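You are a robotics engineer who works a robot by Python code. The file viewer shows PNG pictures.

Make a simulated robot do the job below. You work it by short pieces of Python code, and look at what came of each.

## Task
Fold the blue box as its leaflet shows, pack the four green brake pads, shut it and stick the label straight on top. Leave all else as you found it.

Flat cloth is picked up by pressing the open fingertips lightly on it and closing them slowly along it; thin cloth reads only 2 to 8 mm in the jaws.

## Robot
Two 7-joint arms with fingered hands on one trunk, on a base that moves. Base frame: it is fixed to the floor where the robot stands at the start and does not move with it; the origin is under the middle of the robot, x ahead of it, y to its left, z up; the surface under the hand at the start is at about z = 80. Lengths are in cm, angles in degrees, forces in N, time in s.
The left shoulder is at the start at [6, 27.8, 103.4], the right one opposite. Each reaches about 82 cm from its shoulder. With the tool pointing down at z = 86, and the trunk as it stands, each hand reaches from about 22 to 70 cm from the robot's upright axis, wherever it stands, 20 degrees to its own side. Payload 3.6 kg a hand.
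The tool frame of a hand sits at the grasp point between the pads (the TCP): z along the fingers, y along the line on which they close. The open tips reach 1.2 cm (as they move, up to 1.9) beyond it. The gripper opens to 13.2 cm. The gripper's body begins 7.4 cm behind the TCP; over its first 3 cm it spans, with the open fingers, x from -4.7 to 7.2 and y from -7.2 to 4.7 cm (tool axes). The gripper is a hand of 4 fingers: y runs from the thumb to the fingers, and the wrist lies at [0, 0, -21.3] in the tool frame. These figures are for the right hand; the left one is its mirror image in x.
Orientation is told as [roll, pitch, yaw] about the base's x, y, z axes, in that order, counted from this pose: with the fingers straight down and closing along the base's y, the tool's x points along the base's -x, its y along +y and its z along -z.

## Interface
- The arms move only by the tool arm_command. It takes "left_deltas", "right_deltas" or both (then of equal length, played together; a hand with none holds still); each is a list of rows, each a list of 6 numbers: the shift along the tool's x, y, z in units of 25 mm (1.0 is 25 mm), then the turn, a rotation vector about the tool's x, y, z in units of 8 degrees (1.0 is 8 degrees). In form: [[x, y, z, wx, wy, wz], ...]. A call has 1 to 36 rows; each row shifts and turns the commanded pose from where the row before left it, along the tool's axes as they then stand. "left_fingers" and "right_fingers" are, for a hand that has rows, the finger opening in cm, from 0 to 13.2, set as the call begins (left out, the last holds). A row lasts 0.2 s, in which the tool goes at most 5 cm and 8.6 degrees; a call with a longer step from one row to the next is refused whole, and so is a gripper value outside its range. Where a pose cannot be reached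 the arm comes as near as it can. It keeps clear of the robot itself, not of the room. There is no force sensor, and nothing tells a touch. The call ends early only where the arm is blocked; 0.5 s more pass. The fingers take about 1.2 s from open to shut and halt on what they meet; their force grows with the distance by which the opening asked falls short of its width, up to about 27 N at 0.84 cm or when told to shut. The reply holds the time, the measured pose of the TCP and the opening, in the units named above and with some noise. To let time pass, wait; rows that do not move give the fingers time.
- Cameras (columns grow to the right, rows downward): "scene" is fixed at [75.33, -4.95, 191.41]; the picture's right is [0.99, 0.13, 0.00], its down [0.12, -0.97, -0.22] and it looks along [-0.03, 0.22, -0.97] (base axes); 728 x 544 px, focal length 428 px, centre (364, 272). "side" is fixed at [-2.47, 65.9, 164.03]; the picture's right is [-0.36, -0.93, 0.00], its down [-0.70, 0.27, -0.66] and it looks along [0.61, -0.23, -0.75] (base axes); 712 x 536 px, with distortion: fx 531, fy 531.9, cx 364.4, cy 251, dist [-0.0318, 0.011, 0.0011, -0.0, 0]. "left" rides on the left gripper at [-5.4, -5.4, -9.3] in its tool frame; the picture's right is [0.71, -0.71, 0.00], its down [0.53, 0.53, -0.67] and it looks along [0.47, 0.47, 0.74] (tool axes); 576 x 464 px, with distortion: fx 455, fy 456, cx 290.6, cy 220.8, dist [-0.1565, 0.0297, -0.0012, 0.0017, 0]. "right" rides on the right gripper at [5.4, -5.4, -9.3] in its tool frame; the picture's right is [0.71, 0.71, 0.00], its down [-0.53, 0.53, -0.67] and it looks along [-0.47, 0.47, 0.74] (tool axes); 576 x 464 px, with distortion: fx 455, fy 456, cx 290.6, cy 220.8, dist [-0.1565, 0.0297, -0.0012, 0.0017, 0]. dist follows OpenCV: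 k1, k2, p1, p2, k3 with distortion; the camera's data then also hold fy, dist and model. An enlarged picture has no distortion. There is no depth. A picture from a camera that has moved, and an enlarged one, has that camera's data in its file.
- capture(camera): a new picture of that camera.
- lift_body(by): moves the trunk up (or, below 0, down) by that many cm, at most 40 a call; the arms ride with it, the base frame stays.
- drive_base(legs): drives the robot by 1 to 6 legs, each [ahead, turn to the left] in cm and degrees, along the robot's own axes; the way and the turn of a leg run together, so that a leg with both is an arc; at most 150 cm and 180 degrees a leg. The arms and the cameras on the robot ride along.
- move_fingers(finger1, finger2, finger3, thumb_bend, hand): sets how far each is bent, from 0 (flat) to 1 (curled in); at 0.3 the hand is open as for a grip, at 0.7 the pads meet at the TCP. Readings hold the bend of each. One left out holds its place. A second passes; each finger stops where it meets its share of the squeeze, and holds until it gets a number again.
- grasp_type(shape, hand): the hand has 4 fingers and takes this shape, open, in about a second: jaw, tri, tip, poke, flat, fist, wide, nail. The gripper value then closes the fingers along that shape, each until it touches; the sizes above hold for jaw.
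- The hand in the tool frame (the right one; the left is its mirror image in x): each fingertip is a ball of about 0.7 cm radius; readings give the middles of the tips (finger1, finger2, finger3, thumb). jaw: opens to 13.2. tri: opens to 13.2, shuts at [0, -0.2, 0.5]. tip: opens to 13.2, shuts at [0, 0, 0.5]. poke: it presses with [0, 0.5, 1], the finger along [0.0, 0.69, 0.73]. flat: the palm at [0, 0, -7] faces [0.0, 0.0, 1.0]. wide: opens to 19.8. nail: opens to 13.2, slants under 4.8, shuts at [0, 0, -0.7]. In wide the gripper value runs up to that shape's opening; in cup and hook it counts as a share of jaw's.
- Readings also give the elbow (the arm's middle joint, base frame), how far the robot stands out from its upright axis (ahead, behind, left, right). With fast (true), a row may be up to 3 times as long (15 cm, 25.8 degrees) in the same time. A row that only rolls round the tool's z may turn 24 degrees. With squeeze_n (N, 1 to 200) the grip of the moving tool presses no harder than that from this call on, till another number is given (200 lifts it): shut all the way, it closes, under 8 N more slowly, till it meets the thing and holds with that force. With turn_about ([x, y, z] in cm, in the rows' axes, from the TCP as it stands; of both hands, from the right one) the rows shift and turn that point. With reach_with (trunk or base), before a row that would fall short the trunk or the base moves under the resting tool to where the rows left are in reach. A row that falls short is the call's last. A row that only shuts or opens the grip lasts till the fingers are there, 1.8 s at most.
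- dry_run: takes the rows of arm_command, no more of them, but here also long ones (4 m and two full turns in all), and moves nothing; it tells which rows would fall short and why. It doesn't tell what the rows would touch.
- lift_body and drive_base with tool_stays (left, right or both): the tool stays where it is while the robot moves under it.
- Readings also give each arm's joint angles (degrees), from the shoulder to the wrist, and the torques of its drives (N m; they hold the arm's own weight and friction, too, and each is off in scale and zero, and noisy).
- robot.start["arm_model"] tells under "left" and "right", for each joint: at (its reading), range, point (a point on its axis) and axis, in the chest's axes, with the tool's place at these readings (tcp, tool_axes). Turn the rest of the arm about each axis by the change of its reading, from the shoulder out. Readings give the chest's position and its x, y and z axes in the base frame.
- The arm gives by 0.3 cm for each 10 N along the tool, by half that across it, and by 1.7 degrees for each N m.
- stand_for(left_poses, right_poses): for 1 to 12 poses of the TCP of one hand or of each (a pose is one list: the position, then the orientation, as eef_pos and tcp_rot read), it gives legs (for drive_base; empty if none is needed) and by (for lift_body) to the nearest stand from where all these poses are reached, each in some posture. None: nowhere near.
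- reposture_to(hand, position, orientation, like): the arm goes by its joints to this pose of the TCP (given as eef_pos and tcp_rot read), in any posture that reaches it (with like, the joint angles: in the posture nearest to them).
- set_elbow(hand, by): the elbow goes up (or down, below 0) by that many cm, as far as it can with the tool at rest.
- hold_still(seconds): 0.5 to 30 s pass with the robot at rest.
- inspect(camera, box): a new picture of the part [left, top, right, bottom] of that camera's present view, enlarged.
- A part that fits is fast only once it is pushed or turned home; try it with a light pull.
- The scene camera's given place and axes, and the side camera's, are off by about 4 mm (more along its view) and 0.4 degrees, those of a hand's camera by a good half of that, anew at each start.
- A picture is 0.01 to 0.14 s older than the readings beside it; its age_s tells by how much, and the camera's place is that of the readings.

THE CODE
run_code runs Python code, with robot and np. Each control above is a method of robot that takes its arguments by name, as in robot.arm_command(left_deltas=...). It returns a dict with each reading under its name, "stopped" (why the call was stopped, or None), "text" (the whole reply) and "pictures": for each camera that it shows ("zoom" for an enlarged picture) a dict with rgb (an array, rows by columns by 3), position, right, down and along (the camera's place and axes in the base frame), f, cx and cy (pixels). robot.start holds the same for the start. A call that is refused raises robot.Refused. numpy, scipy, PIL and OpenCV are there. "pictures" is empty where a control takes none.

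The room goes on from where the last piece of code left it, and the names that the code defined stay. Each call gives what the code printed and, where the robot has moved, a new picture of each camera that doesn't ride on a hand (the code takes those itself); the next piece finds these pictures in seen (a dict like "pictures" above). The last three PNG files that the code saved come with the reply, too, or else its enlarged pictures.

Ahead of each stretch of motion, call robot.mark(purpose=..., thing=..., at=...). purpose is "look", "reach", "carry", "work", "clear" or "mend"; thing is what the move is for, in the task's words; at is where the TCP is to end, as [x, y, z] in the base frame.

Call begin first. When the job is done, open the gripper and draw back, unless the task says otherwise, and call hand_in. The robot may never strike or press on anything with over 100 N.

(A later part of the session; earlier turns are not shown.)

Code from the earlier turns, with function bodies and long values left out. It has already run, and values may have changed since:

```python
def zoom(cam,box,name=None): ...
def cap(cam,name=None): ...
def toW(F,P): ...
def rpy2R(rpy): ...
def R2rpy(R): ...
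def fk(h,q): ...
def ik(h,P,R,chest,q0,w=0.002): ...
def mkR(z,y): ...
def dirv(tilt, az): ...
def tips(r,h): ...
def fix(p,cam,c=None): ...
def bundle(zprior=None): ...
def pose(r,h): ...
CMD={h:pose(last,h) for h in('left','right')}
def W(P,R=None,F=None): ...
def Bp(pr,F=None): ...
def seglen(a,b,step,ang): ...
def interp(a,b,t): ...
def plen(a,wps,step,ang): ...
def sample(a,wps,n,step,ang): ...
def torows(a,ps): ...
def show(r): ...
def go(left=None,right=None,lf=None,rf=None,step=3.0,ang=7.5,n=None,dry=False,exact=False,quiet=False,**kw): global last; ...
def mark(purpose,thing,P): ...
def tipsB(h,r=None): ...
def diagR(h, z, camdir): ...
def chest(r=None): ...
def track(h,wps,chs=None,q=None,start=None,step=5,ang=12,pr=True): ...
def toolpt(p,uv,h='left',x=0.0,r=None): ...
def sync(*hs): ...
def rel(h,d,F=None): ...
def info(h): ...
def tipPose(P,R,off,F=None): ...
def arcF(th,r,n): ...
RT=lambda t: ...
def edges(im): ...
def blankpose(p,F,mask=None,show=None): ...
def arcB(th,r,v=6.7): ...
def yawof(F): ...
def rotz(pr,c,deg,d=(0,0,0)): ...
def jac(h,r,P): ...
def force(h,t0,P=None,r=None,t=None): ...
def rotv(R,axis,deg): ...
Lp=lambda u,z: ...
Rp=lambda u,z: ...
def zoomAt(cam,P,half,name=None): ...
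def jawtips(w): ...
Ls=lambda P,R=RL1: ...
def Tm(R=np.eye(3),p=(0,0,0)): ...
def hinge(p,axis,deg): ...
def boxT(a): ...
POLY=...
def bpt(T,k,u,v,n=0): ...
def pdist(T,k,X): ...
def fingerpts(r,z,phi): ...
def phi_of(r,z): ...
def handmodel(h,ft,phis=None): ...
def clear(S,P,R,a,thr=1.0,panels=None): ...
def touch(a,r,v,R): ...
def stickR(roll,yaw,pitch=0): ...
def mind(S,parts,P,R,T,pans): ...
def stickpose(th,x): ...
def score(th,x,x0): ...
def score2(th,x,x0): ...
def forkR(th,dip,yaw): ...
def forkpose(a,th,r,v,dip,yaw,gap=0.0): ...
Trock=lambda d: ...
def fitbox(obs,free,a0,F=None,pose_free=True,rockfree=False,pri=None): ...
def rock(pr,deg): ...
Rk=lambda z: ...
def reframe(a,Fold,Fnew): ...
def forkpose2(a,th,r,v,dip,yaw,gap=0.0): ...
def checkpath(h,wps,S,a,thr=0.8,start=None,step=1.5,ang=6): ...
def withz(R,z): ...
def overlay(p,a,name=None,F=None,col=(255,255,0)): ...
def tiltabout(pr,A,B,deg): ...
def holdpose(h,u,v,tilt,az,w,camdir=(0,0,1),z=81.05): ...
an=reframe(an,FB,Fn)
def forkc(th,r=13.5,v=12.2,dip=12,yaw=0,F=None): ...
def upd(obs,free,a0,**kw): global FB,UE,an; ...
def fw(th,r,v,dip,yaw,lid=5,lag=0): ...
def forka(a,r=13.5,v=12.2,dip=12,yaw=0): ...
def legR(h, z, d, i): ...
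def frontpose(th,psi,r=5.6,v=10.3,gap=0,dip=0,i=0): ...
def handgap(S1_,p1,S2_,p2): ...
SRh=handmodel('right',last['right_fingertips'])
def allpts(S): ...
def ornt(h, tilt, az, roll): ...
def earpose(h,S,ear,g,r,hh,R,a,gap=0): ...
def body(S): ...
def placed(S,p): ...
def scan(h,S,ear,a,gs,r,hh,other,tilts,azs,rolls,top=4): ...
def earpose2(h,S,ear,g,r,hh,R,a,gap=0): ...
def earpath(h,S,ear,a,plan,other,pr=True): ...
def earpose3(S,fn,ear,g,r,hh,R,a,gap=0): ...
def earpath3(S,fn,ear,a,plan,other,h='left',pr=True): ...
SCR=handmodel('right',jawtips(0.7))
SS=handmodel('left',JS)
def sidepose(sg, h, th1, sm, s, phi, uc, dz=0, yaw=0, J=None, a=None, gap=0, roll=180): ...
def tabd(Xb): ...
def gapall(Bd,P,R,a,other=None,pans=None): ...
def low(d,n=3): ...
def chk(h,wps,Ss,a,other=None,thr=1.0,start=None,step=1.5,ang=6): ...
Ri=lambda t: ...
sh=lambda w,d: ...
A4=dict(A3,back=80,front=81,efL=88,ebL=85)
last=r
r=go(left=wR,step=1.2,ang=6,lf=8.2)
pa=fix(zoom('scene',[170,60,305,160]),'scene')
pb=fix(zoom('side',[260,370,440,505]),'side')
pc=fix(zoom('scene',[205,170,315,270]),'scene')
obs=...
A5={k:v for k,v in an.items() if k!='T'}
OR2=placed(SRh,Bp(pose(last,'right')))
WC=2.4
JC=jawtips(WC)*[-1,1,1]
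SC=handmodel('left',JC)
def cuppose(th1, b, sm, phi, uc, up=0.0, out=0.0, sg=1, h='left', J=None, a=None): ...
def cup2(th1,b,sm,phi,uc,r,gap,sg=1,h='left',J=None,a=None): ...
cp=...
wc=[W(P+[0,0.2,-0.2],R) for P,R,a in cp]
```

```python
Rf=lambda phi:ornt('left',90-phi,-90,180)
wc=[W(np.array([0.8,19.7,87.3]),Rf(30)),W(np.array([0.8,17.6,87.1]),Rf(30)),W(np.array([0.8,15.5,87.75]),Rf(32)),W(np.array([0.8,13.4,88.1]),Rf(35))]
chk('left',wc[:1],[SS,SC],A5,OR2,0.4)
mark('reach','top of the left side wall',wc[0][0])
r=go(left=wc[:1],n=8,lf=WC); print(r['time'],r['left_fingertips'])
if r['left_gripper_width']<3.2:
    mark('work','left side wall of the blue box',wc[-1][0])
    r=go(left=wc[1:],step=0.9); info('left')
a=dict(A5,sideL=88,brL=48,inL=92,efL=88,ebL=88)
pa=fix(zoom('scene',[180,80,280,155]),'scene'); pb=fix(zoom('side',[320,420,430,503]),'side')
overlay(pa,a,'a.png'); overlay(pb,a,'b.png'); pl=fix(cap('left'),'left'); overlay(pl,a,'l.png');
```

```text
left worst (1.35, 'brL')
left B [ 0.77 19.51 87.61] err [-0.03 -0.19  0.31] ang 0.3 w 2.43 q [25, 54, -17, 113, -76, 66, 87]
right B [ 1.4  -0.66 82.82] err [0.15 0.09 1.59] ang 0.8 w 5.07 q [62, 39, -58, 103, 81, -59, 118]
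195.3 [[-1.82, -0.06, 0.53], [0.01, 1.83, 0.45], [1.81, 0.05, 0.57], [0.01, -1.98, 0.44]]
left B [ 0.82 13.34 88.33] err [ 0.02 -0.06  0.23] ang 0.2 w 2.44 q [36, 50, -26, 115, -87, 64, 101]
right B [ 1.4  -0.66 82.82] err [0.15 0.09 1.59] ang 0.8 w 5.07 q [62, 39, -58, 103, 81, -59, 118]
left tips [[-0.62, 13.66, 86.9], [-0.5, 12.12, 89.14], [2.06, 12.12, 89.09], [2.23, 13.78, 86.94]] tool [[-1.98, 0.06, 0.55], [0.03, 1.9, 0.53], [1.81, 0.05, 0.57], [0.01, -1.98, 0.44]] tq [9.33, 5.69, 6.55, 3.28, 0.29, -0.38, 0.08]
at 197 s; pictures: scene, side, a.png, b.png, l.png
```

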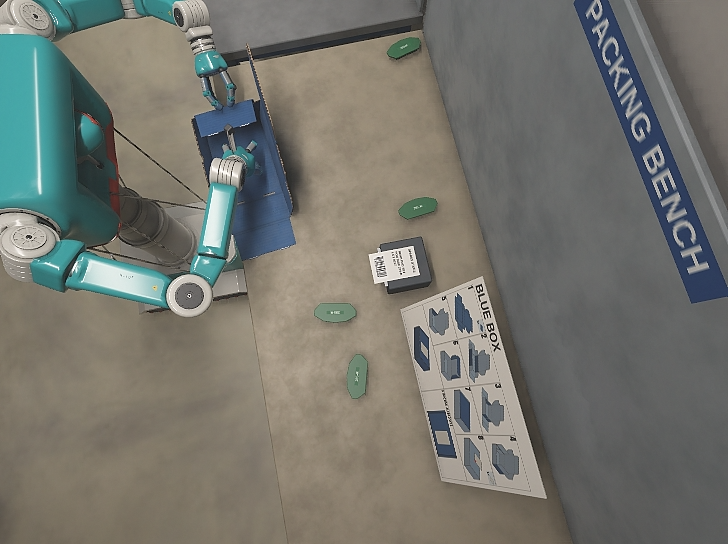

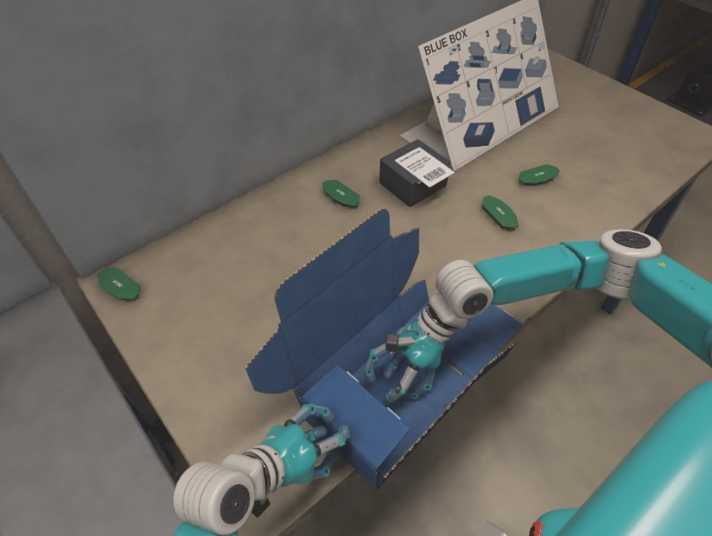

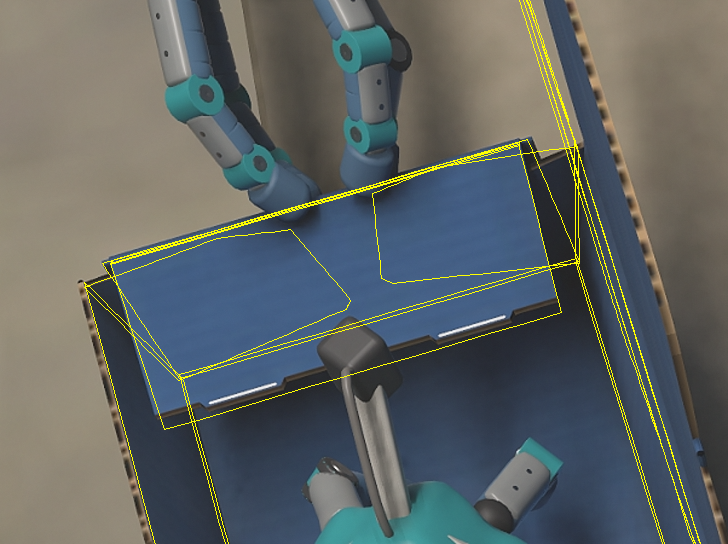

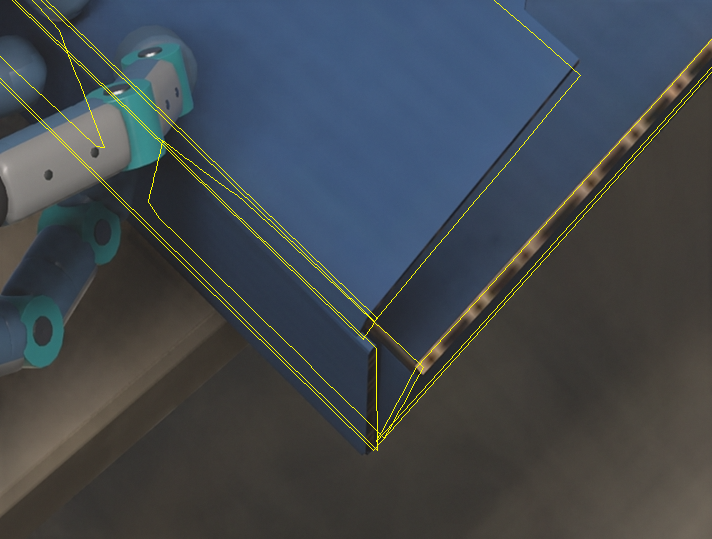

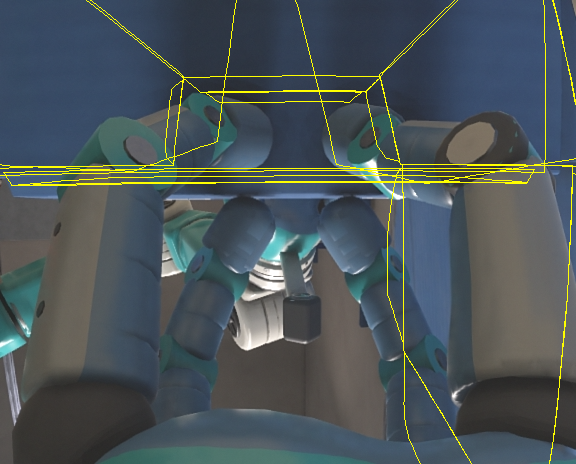

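```python
tgt=W(np.array([0.8,13.4,86.3]),Rf(35))
mark('work','top of the left side wall',tgt[0])
r=go(left=[tgt],step=0.3); info('left')
a=dict(A5,sideL=88,brL=80,inL=125,efL=88,ebL=88,back=83,front=84)
pa=fix(zoom('scene',[180,80,280,155]),'scene'); pb=fix(zoom('side',[320,420,430,503]),'side')
overlay(pa,a,'a.png'); overlay(pb,a,'b.png'); pl=fix(cap('left','l.png'),'left')
```

```text
left B [ 0.93 13.11 88.06] err [ 0.13 -0.29  1.76] ang 1.9 w 2.62 q [35, 49, -26, 114, -86, 63, 98]
right B [ 1.38 -0.65 82.82] err [0.13 0.1  1.59] ang 1.0 w 5.1 q [62, 39, -58, 103, 80, -59, 118]
left tips [[-0.41, 13.39, 86.66], [-0.68, 11.78, 89.01], [2.38, 11.81, 89.1], [2.35, 13.51, 86.67]] tool [[-1.89, 0.02, 0.52], [-0.05, 2.22, 0.58], [2.14, 0.08, 0.53], [0.01, -1.98, 0.44]] tq [-0.56, 7.66, -8.01, -1.28, -1.27, 4.01, -0.23]
at 199 s; pictures: scene, side, a.png, b.png, l.png
```

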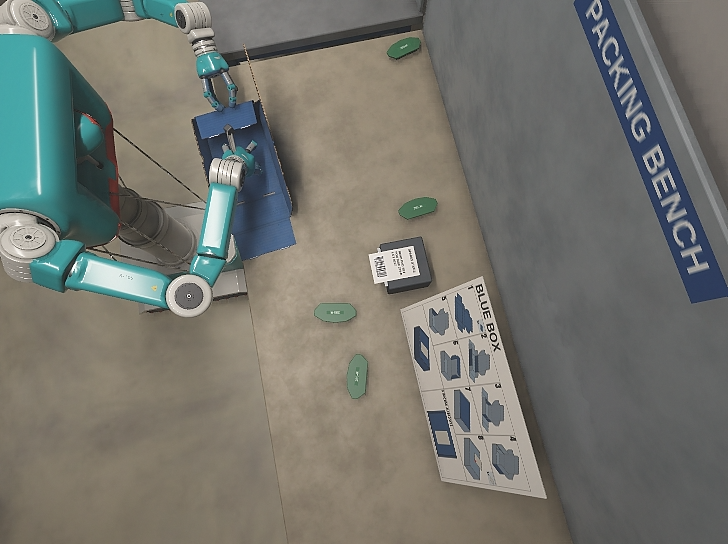

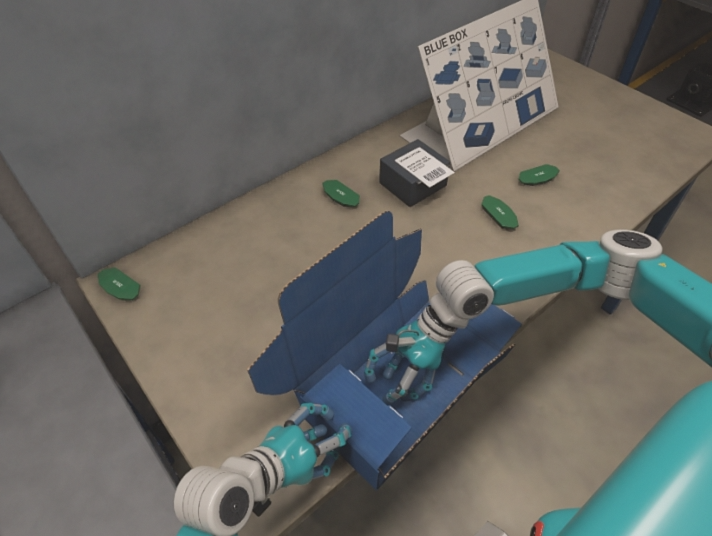

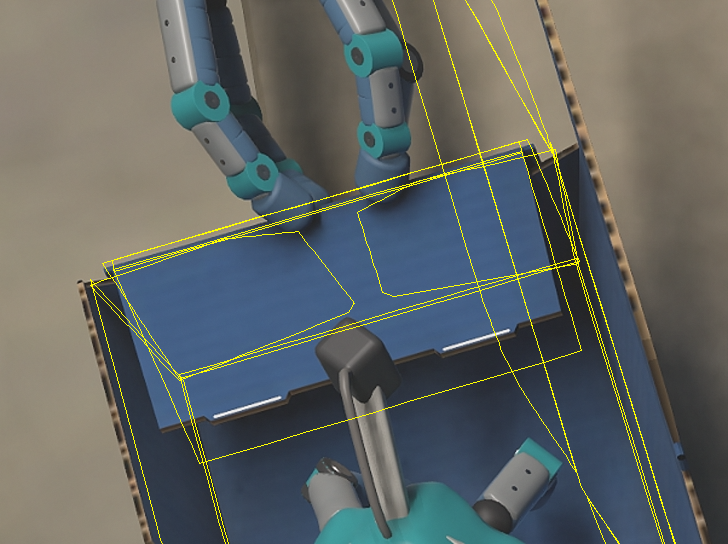

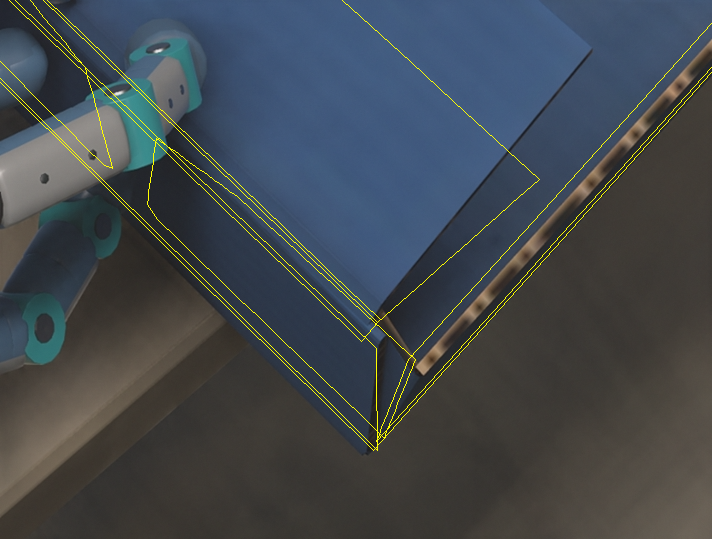

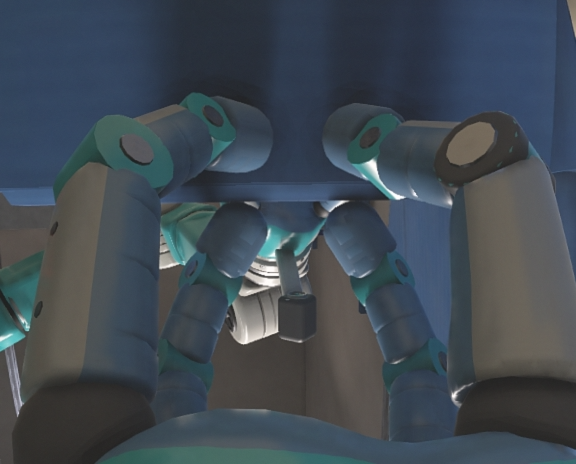

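```python
SLh=handmodel('left',last['left_fingertips']); OL=placed(SLh,Bp(pose(last,'left')))
def pushpose(h,S,n,a,s,uc,R,gap=0):
    sg=1 if n=='L' else -1; T=boxT(a); c=bpt(T,'in'+n,uc,sg*(20.55+s),0); nn=bpt(T,'in'+n,uc,sg*(20.55+s),-1)-c
    F=np.vstack([S[k] for k in('f1','f2','f3','th')]); tc=np.array([S[k][-1,:3] for k in('f1','f2','f3','th')]).mean(0); o=5.0
    for _ in range(30):
        P=c+nn*o-R@tc; d=pdist(T,'in'+n,F[:,:3]@R.T+P)-F[:,3]; e=d.min()-gap
        if abs(e)<0.01: break
        o-=e
    X=(F[:,:3]@R.T+P)[d.argmin()]; Ti=np.linalg.inv(T['in'+n]); Y=Ti[:3,:3]@X+Ti[:3,3]
    return P,round(float(abs(Y[1])-20.55),1)
A6=dict(A5,sideL=89,brL=50,inL=89,efL=95,ebL=92,back=80,front=82)
wP=[]
for b,sm,s,t,gap in((50,89,4.6,38,0.8),(50,89,4.6,38,0),(60,105,4.6,39,0),(70,118,4.6,41,0),(78,133,4.6,43,0),(84,150,4.6,47,0),(88,165,4.6,51,0),(90,180,4.6,55,0)):
    a=dict(A6,brL=b,inL=sm); R=ornt('right',t,84,0); P,c=pushpose('right',SCR,'L',a,s,0.8,R,gap)
    print(b,sm,P,c,low(gapall(allpts(SCR),P,R,a,OL,[k for k in POLY if k not in('inL','efL','ebL')]),3)); wP.append(W(P,R))
Pn,Rn_=Bp(CMD['right'])
upR=[W(Pn+[0,-0.3,3.0],Rn_),W(np.array([0.9,-0.3,88.5]),Bp(wP[0])[1]),W(np.array([0.8,3.0,91.0]),Bp(wP[0])[1]),wP[0]]
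chk('right',upR[1:],[SCR,SRh],A6,OL,0.7,start=upR[0])
q=track('right',upR+wP[1:])
```

```text
50 89 [ 0.77  7.27 90.73] 5.2 [(2.58, 'hand'), (3.51, 'tuck'), (3.71, 'lid')]
50 89 [ 0.77  7.24 89.93] 5.2 [(2.33, 'hand'), (3.5, 'brL'), (3.54, 'tuck')]
60 105 [ 0.77  6.98 88.39] 5.2 [(2.39, 'hand'), (3.29, 'brL'), (3.62, 'tuck')]
70 118 [ 0.77  7.08 87.11] 5.2 [(2.4, 'hand'), (3.08, 'brL'), (3.63, 'sideL')]
78 133 [ 0.76  7.6  85.76] 5.3 [(2.26, 'hand'), (2.74, 'brL'), (3.12, 'sideL')]
84 150 [ 0.76  8.31 84.68] 3.8 [(2.17, 'hand'), (2.39, 'brL'), (2.41, 'sideL')]
88 165 [ 0.76  9.14 83.92] 3.9 [(1.58, 'sideL'), (2.02, 'hand'), (2.03, 'base')]
90 180 [ 0.76 10.13 83.38] 4.0 [(0.6, 'sideL'), (1.46, 'base'), (1.61, 'brL')]
  7 / 9 [ 0.78  5.85 90.82] [(-0.07, 'inL'), (0.84, 'inL')]
  8 / 9 [ 0.77  7.27 90.73] [(-0.21, 'inL'), (0.8, 'inL')]
right worst (-0.21, 'inL')
right [ 1.25 -1.05 84.23] q [ 63.  40. -57. 103.  82. -61. 118.] err 0.0 elbow [-17. -38.  98.] wrist [ -1. -14. 101.]
right [ 0.9 -0.3 88.5] q [ 68.  39. -55. 102.  90. -66. 113.] err 0.0 elbow [-16. -37. 100.] wrist [ -0. -13. 105.]
right [ 0.8  3.  91. ] q [ 72.  35. -55. 100.  89. -67. 118.] err 0.0 elbow [-14. -35. 102.] wrist [ -1. -10. 108.]
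right [ 0.77  7.27 90.73] q [ 75.  29. -57.  97.  86. -66. 121.] err 0.0 elbow [-13. -31. 102.] wrist [ -1.  -6. 108.]
right [ 0.77  7.24 89.93] q [ 74.  29. -57.  97.  86. -65. 121.] err 0.0 elbow [-13. -32. 101.] wrist [ -1.  -6. 107.]
right [ 0.77  6.98 88.39] q [ 72.  29. -58.  97.  85. -64. 119.] err 0.0 elbow [-13. -32. 100.] wrist [ -1.  -6. 105.]
right [ 0.77  7.08 87.11] q [ 69.  29. -58.  97.  84. -61. 118.] err 0.0 elbow [-14. -32.  99.] wrist [ -1.  -7. 103.]
right [ 0.76  7.6  85.76] q [ 67.  28. -59.  96.  83. -58. 116.] err 0.0 elbow [-14. -32.  97.] wrist [ -1.  -7. 101.]
right [ 0.76  8.31 84.68] q [ 64.  28. -58.  96.  82. -55. 113.] err 0.0 elbow [-15. -32.  96.] wrist [-1. -7. 99.]
right [ 0.76  9.14 83.92] q [ 61.  27. -58.  95.  83. -51. 110.] err 0.0 elbow [-16. -32.  94.] wrist [-1. -7. 97.]
right [ 0.76 10.13 83.38] q [ 59.  25. -57.  94.  83. -48. 107.] err 0.0 elbow [-16. -32.  93.] wrist [-1. -7. 96.]
at 199 s; pictures: none, as the robot has not moved
```

```python
mark('reach','left inner wall of the blue box',wP[0][0])
r=go(right=upR[:1],step=1.2,quiet=True)
r=go(right=upR[1:],n=9,rf=0.6); print(r['time'],r['right_fingertips'])
if r['right_gripper_width']<1.6:
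    mark('work','left inner wall of the blue box',wP[3][0])
    r=go(right=wP[1:4],step=0.5); info('left'); info('right')
a=dict(A6,brL=70,inL=118,back=82,front=83)
pa=fix(zoom('scene',[180,80,280,155]),'scene'); pb=fix(zoom('side',[340,440,420,500]),'side')
overlay(pa,a,'a.png'); overlay(pb,a,'b.png');
```

```text
left B [ 0.97 12.94 87.96] err [ 0.17 -0.46  1.66] ang 2.1 w 2.48 q [35, 49, -26, 114, -86, 63, 98]
right B [ 0.83  7.16 90.53] err [ 0.06 -0.11 -0.2 ] ang 0.5 w 0.55 q [75, 29, -57, 97, 86, -66, 121]
203.1 [[0.95, -0.01, 0.51], [0.01, 0.87, 0.47], [-0.87, -0.04, 0.49], [0.04, -1.02, 0.6]]
left B [ 0.87 12.79 88.23] err [ 0.07 -0.61  1.93] ang 2.1 w 2.39 q [35, 49, -26, 114, -86, 63, 98]
right B [ 0.77  7.04 89.29] err [ 0.   -0.04  2.18] ang 1.5 w 0.55 q [71, 30, -57, 98, 84, -62, 119]
left tips [[-0.47, 13.0, 86.71], [-0.45, 11.65, 89.03], [2.15, 11.59, 89.07], [2.29, 13.19, 86.84]] tool [[-1.93, -0.01, 0.64], [0.0, 1.85, 0.51], [1.86, 0.04, 0.56], [0.01, -1.98, 0.44]] tq [-1.3, 10.35, -8.59, -3.61, -1.72, 4.97, -0.12]
right tips [[1.58, 7.83, 89.39], [1.29, 6.91, 88.63], [0.38, 6.97, 88.77], [0.18, 8.07, 89.34]] tool [[1.01, 0.02, 0.52], [0.01, 0.73, 0.44], [-0.58, 0.03, 0.3], [0.04, -1.02, 0.6]] tq [-0.49, 2.32, -11.24, -0.31, -0.72, -3.69, 0.02]
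at 205 s; pictures: scene, side, a.png, b.png
```

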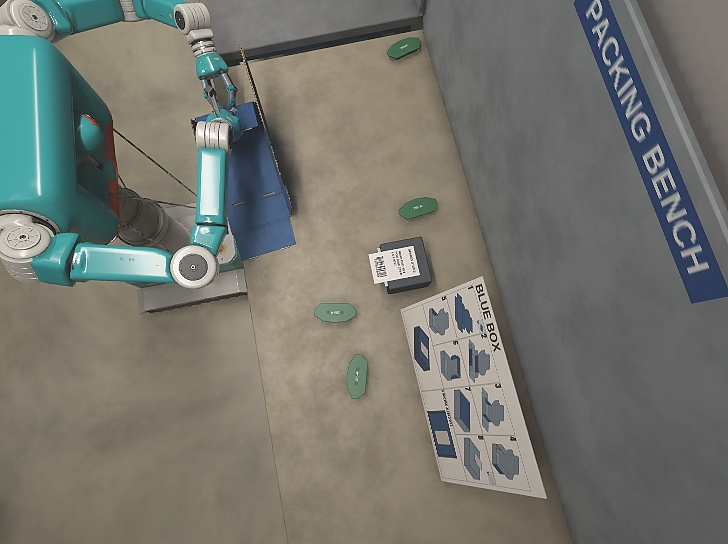

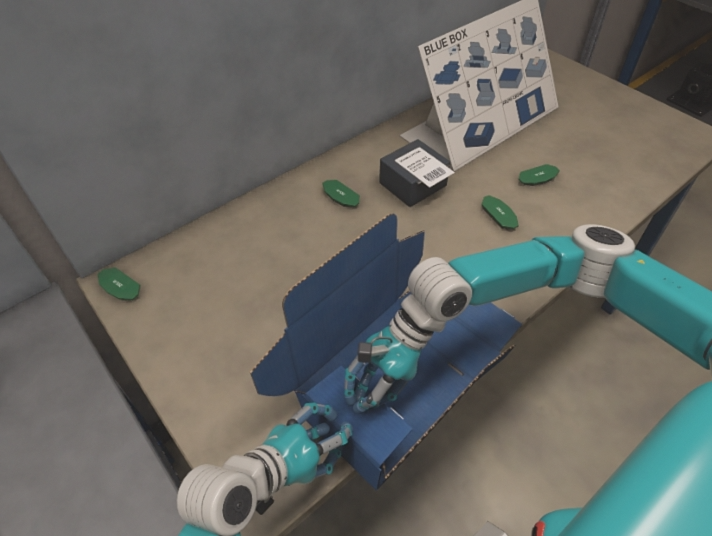

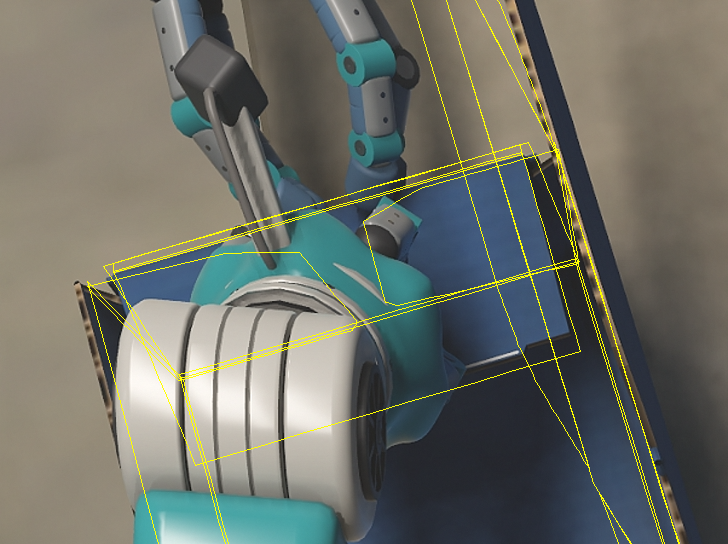

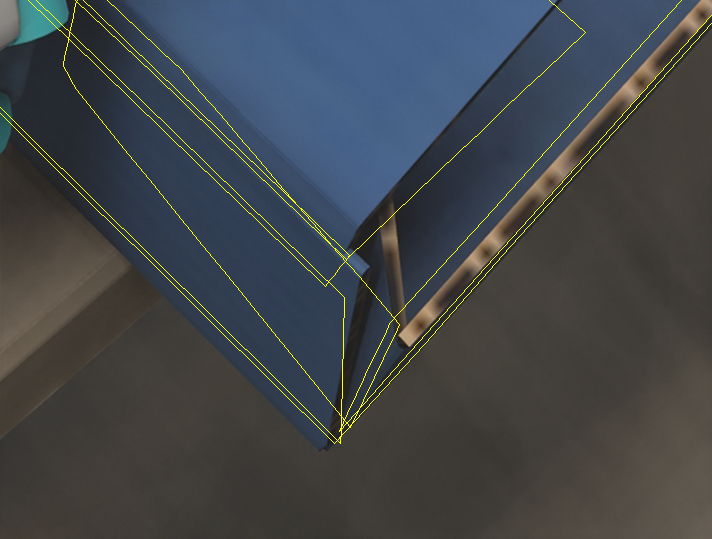

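```python
a=dict(A6,sideL=83,brL=45,inL=85); R=ornt('right',38,84,0); P,c=pushpose('right',SCR,'L',a,4.6,0.8,R,0.4); print(P)
tl=W(np.array([0.8,14.15,87.45]),Rf(29)); tr=W(P,R)
mark('mend','left inner wall of the blue box',tr[0])
exR=sample(CMD['right'],[W(np.array([0.77,7.1,90.2]),R)],4,1,5); exR+=sample(exR[-1],[tr],4,1,5)
exL=sample(CMD['left'],[W(np.array([0.8,13.45,87.3]),Rf(34))],4,1,5); exL+=sample(exL[-1],[tl],4,1,5)
r=go(left=exL,right=exR,exact=True); info('left'); info('right')
a=dict(a,efL=88,ebL=85,back=77,front=81)
pa=fix(zoom('scene',[180,80,280,155]),'scene'); pb=fix(zoom('side',[340,440,420,500]),'side')
overlay(pa,a,'a.png'); overlay(pb,a,'b.png');
```

```text
[ 0.77  8.55 91.23]
left B [ 1.04 14.03 87.97] err [ 0.24 -0.12  0.52] ang 0.4 w 2.37 q [31, 49, -23, 114, -82, 62, 93]
right B [ 0.74  8.53 91.39] err [-0.03 -0.02  0.16] ang 0.2 w 0.56 q [76, 27, -57, 96, 86, -66, 123]
left tips [[-0.32, 14.14, 86.46], [-0.28, 12.96, 88.86], [2.51, 12.82, 88.94], [2.45, 14.31, 86.54]] tool [[-1.93, -0.01, 0.64], [0.0, 1.85, 0.51], [2.06, -0.04, 0.59], [0.01, -1.98, 0.44]] tq [6.89, 5.98, 3.62, 1.94, -0.02, 0.35, 0.11]
right tips [[1.56, 9.32, 91.42], [1.42, 8.18, 90.56], [0.05, 8.39, 90.6], [0.15, 9.56, 91.38]] tool [[1.01, 0.02, 0.52], [-0.01, 1.02, 0.48], [-0.94, -0.01, 0.49], [0.04, -1.02, 0.6]] tq [12.08, 3.48, 4.95, 2.78, 0.15, 0.42, 0.05]
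at 208 s; pictures: scene, side, a.png, b.png
```

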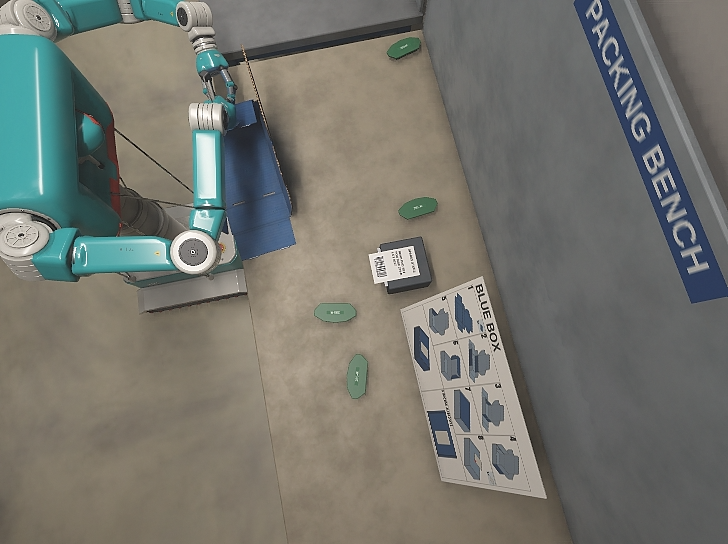

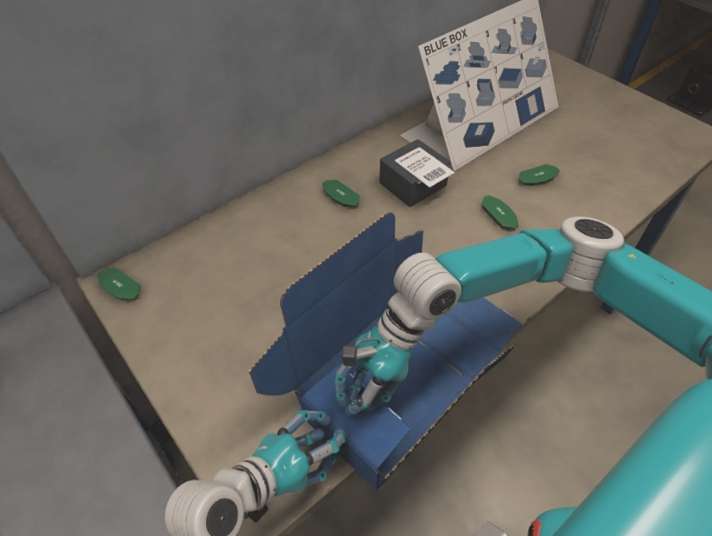

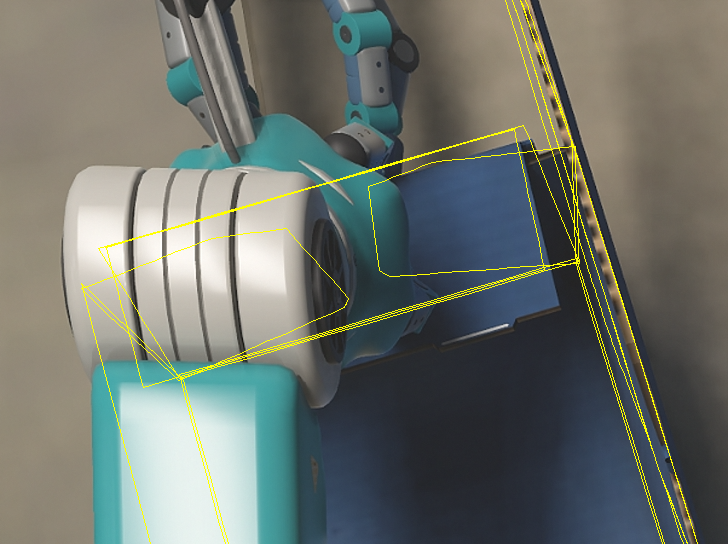

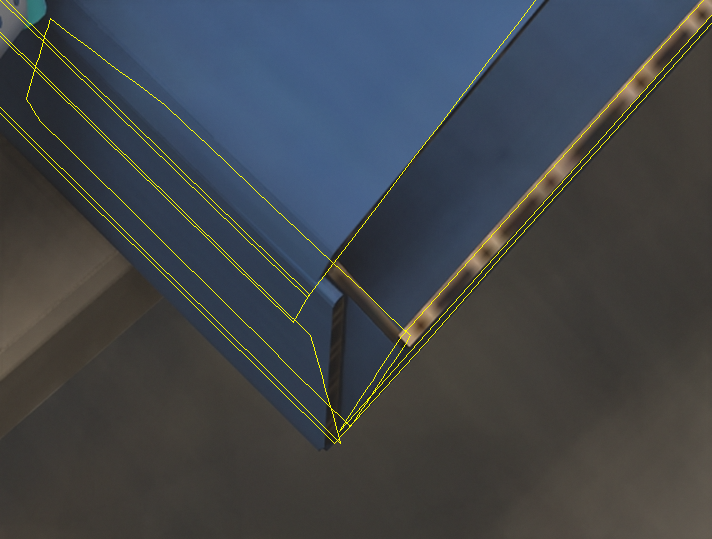

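```python
ws=[]
for th,b,sm,t in((89,46,90,38),(87,52,100,38),(86,57,108,39),(86,60,116,40)):
    a=dict(A6,sideL=th,brL=b,inL=sm); R=ornt('right',t,84,0); P,c=pushpose('right',SCR,'L',a,4.0,0.8,R,0); print(th,sm,P,c); ws.append(W(P+[0,0.1,-0.15],R))
exR=sample(CMD['right'],ws[:1],3,1,5); exR+=sample(ws[0],ws[1:],8,0.4,5)
tl=W(np.array([0.9,14.45,87.75]),Rf(29))
exL=[CMD['left']]*4+sample(CMD['left'],[tl],3,1,5)+[tl]*4
mark('work','left inner wall of the blue box',ws[-1][0])
r=go(left=exL,right=exR,exact=True); info('left'); info('right')
a=dict(a,efL=88,ebL=88,back=81,front=81)
pa=fix(zoom('scene',[180,80,280,155]),'scene'); pb=fix(zoom('side',[340,440,420,500]),'side')
overlay(pa,a,'a.png'); overlay(pb,a,'b.png');
```

```text
89 90 [ 0.77  7.84 89.86] 4.6
87 100 [ 0.77  7.93 89.18] 4.5
86 108 [ 0.77  7.99 88.57] 4.6
86 116 [ 0.77  8.01 87.89] 4.6
left B [ 1.   14.12 88.2 ] err [ 0.1  -0.33  0.45] ang 0.2 w 2.38 q [31, 49, -23, 113, -82, 62, 93]
right B [ 0.72  7.99 88.49] err [-0.05 -0.12  0.75] ang 0.7 w 0.56 q [72, 28, -58, 97, 84, -62, 120]
left tips [[-0.35, 14.22, 86.68], [-0.27, 13.16, 89.08], [2.27, 13.06, 89.04], [2.41, 14.41, 86.77]] tool [[-1.93, -0.01, 0.64], [-0.02, 1.77, 0.41], [1.78, -0.02, 0.52], [0.01, -1.98, 0.44]] tq [8.02, 6.88, 5.26, 2.21, 0.07, 0.23, 0.06]
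right tips [[1.53, 8.78, 88.56], [1.19, 7.84, 87.91], [0.15, 7.87, 87.83], [0.12, 9.01, 88.52]] tool [[1.01, 0.02, 0.52], [0.02, 0.67, 0.38], [-0.79, 0.0, 0.38], [0.04, -1.02, 0.6]] tq [6.89, 2.73, -1.83, 1.22, -0.47, -0.88, -0.04]
at 211 s; pictures: scene, side, a.png, b.png
```

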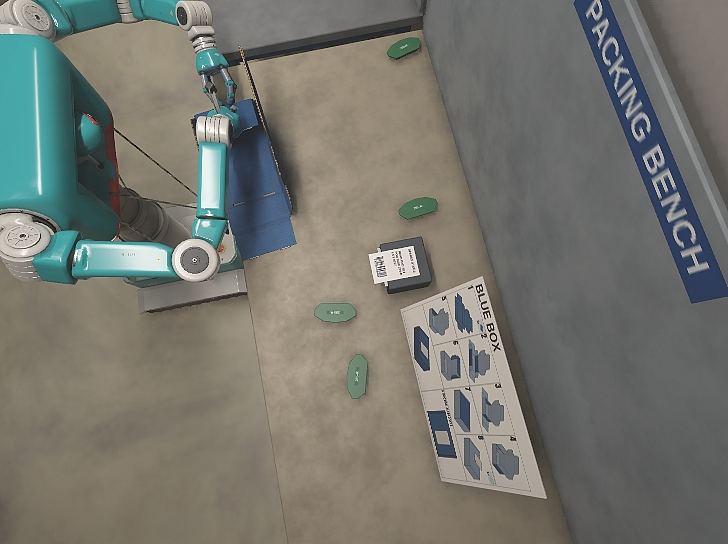

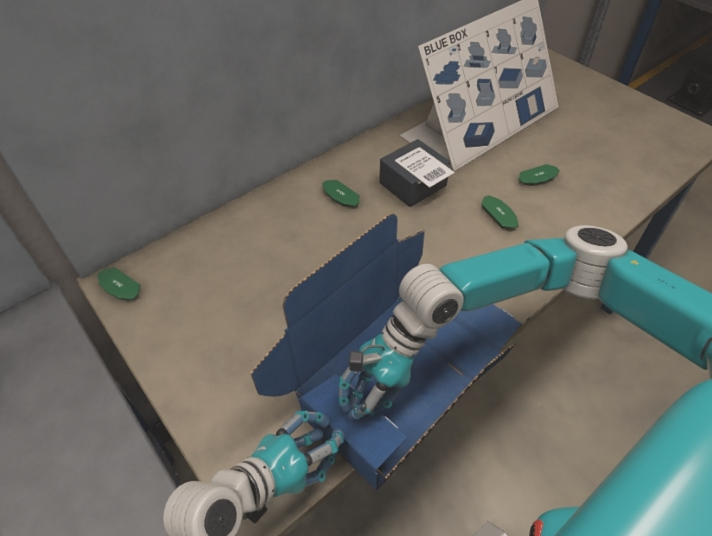

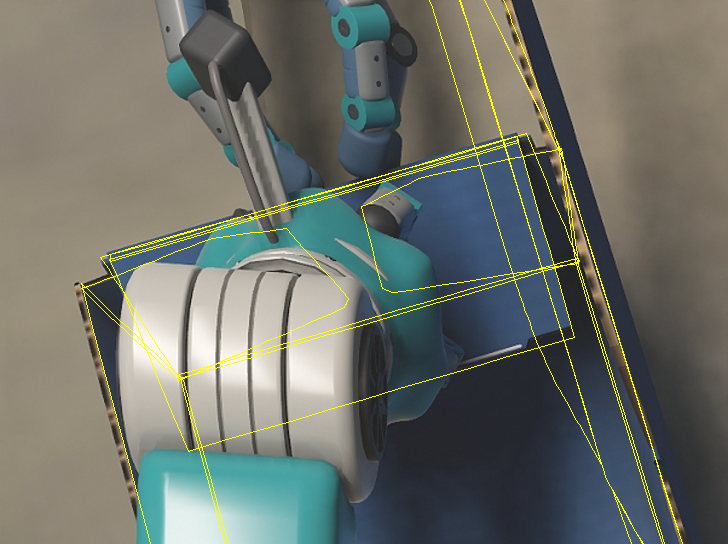

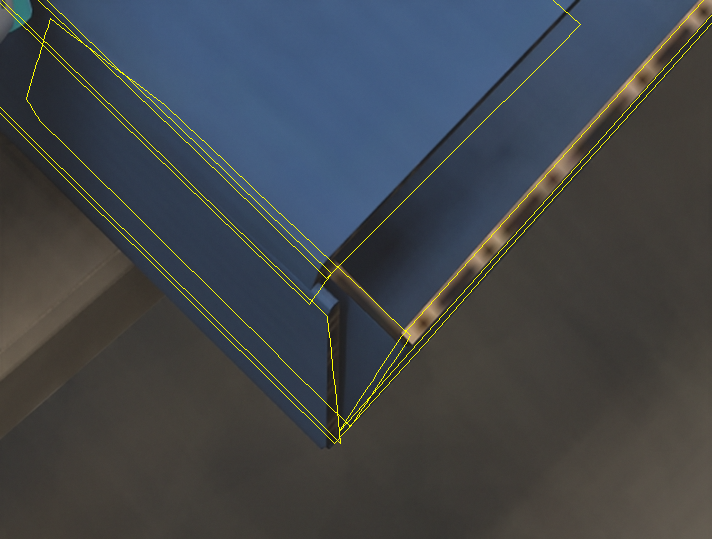

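```python
l1=W(np.array([0.8,14.2,88.45]),Rf(31)); l2=W(np.array([0.8,13.5,88.35]),Rf(34)); l3=W(np.array([0.8,13.75,86.3]),Rf(34))
a=dict(A6,sideL=87,brL=66,inL=122); R=ornt('right',41,84,0); P,c=pushpose('right',SCR,'L',a,4.0,0.8,R,0); tr=W(P+[0,0.15,-0.15],R); print(P)
exL=[l1]+sample(l1,[l2],2,1,5)+sample(l2,[l3],7,1,5)
exR=sample(CMD['right'],[tr],10,1,5)
mark('work','top of the left side wall',l3[0])
r=go(left=exL,right=exR,exact=True); info('left'); info('right')
a=dict(a,efL=88,ebL=88,back=82,front=82)
pa=fix(zoom('scene',[180,80,280,155]),'scene'); pb=fix(zoom('side',[340,440,420,500]),'side')
overlay(pa,a,'a.png'); overlay(pb,a,'b.png');
```

```text
[ 0.77  7.95 87.27]
left B [ 0.77 13.44 87.79] err [-0.03 -0.31  1.49] ang 1.6 w 2.46 q [33, 49, -26, 114, -85, 62, 97]
right B [ 0.69  8.   88.46] err [-0.08 -0.1   1.34] ang 1.1 w 0.47 q [71, 28, -58, 97, 84, -61, 119]
left tips [[-0.57, 13.64, 86.27], [-0.83, 12.04, 88.82], [2.34, 12.08, 88.82], [2.19, 13.82, 86.4]] tool [[-1.93, -0.01, 0.64], [0.04, 2.28, 0.61], [2.24, 0.0, 0.61], [0.01, -1.98, 0.44]] tq [0.54, 8.16, -5.83, -2.05, -1.35, 3.3, -0.06]
right tips [[1.51, 8.78, 88.55], [1.17, 7.86, 87.88], [0.2, 7.98, 87.9], [0.1, 9.03, 88.51]] tool [[1.01, 0.02, 0.52], [0.02, 0.67, 0.38], [-0.65, -0.05, 0.37], [0.04, -1.02, 0.6]] tq [3.89, 1.96, -5.72, 1.02, -0.18, -2.18, 0.03]
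at 213 s; pictures: scene, side, a.png, b.png
```

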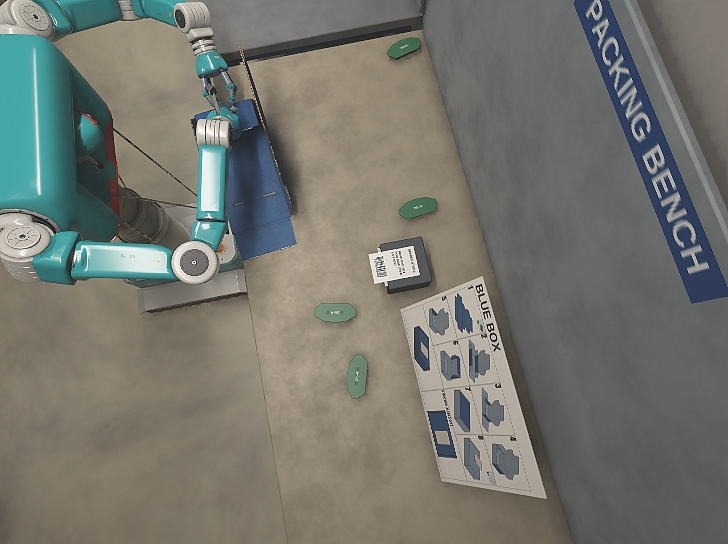

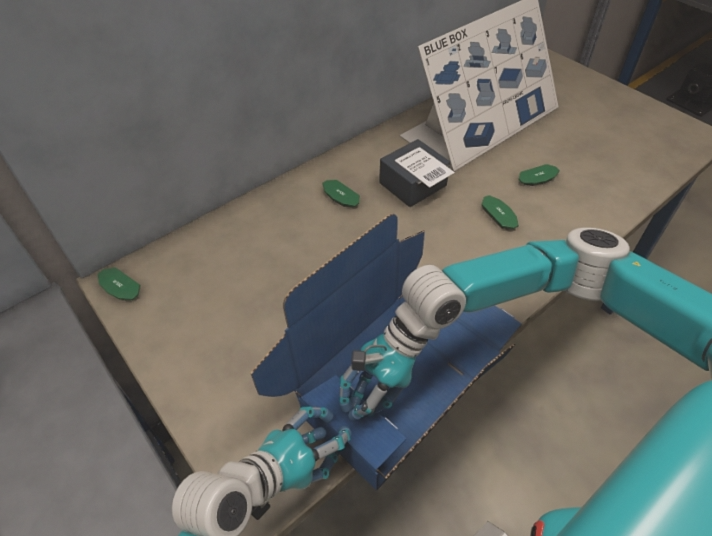

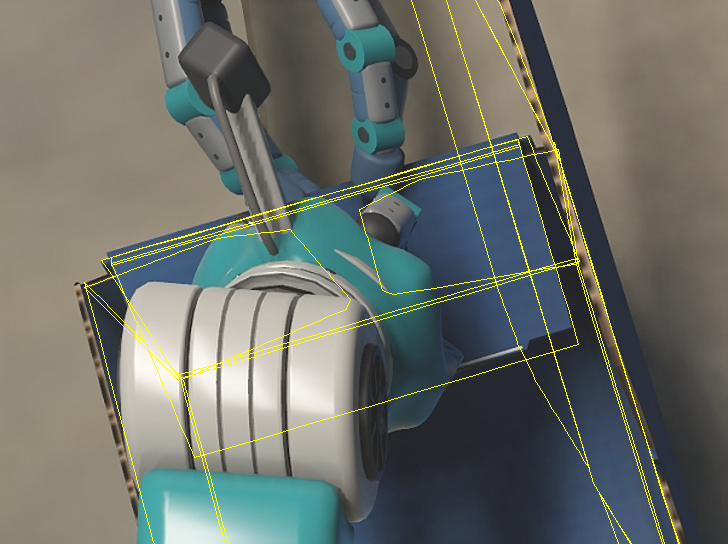

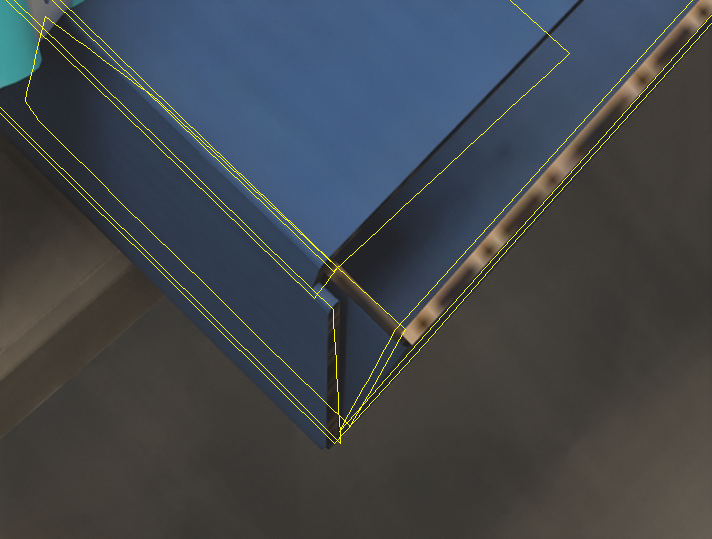

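```python
zs=lambda r:(-7.35+np.sqrt(max(8.7**2-(r-3.7)**2,0)) if r>8.3 else 0.5)
def tips4(h,r1,r2,r3,r4):
    sx=1 if h=='right' else -1
    return np.array([[sx*r1,0,zs(r1)],[0,r2,zs(r2)],[-sx*r3,0,zs(r3)],[0,-r4,zs(r4)]])
A7=dict(A6,sideL=88,brL=55,inL=106,back=78,front=81.3,efL=88,ebL=89,lid=11)
ORn=placed(handmodel('right',last['right_fingertips']),Bp(pose(last,'right')))
Rw=ornt('left',62,-90,135)
def parts(S,P,R,a,other): return {k:low(gapall(S[k],P,R,a,other),2) for k in S}
for nm,rr,Pw,a in(('open',(10.4,10.8,10.4,4.8),np.array([0.15,11.95,85.6]),A7),('closed',(9.1,10.8,9.1,4.8),np.array([0.05,11.95,85.6]),dict(A7,back=88,front=88,sideL=90,brL=90,inL=180))):
    J=tips4('left',*rr); S=handmodel('left',J); print(nm,np.round(Pw+J@Rw.T,2).tolist())
    for k,v in parts(S,Pw,Rw,a,ORn).items(): print('  ',k,v)
OLw=placed(S,(Pw,Rw))
for b,sm,s,t in((60,110,4.2,40),(70,125,4.4,42),(78,140,4.6,45),(85,160,4.6,50),(90,180,4.6,55)):
    a=dict(A7,sideL=89,brL=b,inL=sm,back=88,front=88); R=ornt('right',t,84,0); P,c=pushpose('right',SCR,'L',a,s,0.8,R,0)
    print(sm,P,c,low(gapall(allpts(SCR),P,R,a,OLw,[k for k in POLY if k not in('inL','efL','ebL')]),3))
```

```text
open [[-10.25, 13.54, 86.45], [0.15, 8.93, 96.23], [10.55, 13.54, 86.45], [0.15, 13.76, 81.13]]
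   f1 [(0.86, 'front'), (0.88, 'efL')]
   f2 [(2.04, 'hand'), (4.96, 'brL')]
   f3 [(0.76, 'wingL'), (0.82, 'back')]
   th [(0.41, 'table'), (0.46, 'sideL')]
   palm [(5.05, 'table'), (5.2, 'wingL')]
   wrist [(8.91, 'table'), (10.15, 'wingL')]
   cam [(4.55, 'table'), (9.42, 'sideL')]
closed [[-9.05, 12.42, 85.85], [0.05, 8.93, 96.23], [9.15, 12.42, 85.85], [0.05, 13.76, 81.13]]
   f1 [(-0.24, 'sideL'), (-0.22, 'front')]
   f2 [(2.05, 'hand'), (5.19, 'brL')]
   f3 [(-0.16, 'back'), (-0.16, 'sideL')]
   th [(0.41, 'table'), (0.49, 'sideL')]
   palm [(3.39, 'wingL'), (5.05, 'table')]
   wrist [(8.69, 'wingL'), (8.91, 'table')]
   cam [(4.62, 'table'), (9.59, 'sideL')]
110 [ 0.77  7.38 88.06] 4.8 [(0.37, 'tuck'), (0.73, 'lid'), (2.32, 'hand')]
125 [ 0.77  7.45 86.61] 5.1 [(0.73, 'tuck'), (0.74, 'lid'), (1.85, 'hand')]
140 [ 0.76  7.88 85.3 ] 3.8 [(0.86, 'hand'), (1.14, 'lid'), (1.36, 'tuck')]
160 [ 0.76  8.85 84.16] 3.9 [(0.17, 'hand'), (1.67, 'lid'), (1.88, 'sideL')]
180 [ 0.76 10.13 83.38] 4.0 [(-0.31, 'hand'), (0.6, 'sideL'), (1.46, 'base')]
at 213 s; pictures: none, as the robot has not moved
```

```python
Pret=np.array([0.15,16.6,87.7])
l1=W(np.array([0.8,13.9,88.3]),Rf(34)); l2=W(np.array([0.5,15.6,88.4]),ornt('left',59,-90,168)); l3=W(Pret,Rw)
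chk('left',[l2,l3],[SC],A7,ORn,0.5,start=l1)
S=handmodel('left',tips4('left',10.6,11,10.6,4.6)); print(parts(S,Pret,Rw,A7,ORn))
print(robot.dry_run(left_deltas=torows(CMD['left'],[l1,l2,l3,W(np.array([0.1,11.95,85.9]),Rw)]))['text'])
exL=sample(CMD['left'],[l1],3,1,7); exL+=sample(l1,[l2,l3],7,1.5,7.5)
tr=rel('right',(0,0,0.65)); exR=sample(CMD['right'],[tr],3,1,5)+[tr]*7
mark('reach','front and back walls of the blue box',l3[0])
r=go(left=exL,right=exR,exact=True)
r=robot.move_fingers(finger1=0.08,finger2=0.03,finger3=0.08,thumb_bend=0.455,hand='left'); last=r
print(r['left_bend']); info('left')
pa=fix(zoom('scene',[165,60,305,165]),'scene'); overlay(pa,A7,'a.png');
```

```text
left worst (0.85, 'brL')
{'f1': [(5.4, 'sideL'), (5.54, 'brL')], 'f2': [(4.41, 'hand'), (8.74, 'wingL')], 'f3': [(2.63, 'wingL'), (5.52, 'sideL')], 'th': [(2.68, 'table'), (4.93, 'sideL')], 'palm': [(7.08, 'wingL'), (7.15, 'table')], 'wrist': [(10.6, 'table'), (14.08, 'wingL')], 'cam': [(6.54, 'table'), (13.99, 'brL')]}
every row is in reach
left fingertips at the last pose, as now bent (base frame): [[26.8, 56.8, 85.8], [29.0, 56.6, 87.9], [30.6, 58.5, 85.8], [28.1, 58.5, 84.2]]
left B [ 0.24 16.55 87.94] err [ 0.09 -0.05  0.24] ang 0.3 w 2.39 q [28, 54, -23, 115, -76, 59, 134]
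right B [ 0.73  7.97 88.72] err [-0.04 -0.13  0.95] ang 0.7 w 0.52 q [72, 29, -58, 97, 84, -61, 120]
[0.31, 0.32, 0.31, 0.44]
left tips [[-6.89, 16.09, 87.71], [0.22, 12.8, 94.0], [7.32, 16.01, 87.64], [0.3, 18.39, 83.44]] tool [[-7.12, 0.02, 0.52], [0.02, 7.09, 0.43], [7.09, -0.05, 0.58], [0.05, -4.85, 0.49]] tq [7.99, 7.15, 7.23, 2.63, 0.39, -0.25, 0.04]
at 218 s; pictures: scene, side, a.png
```

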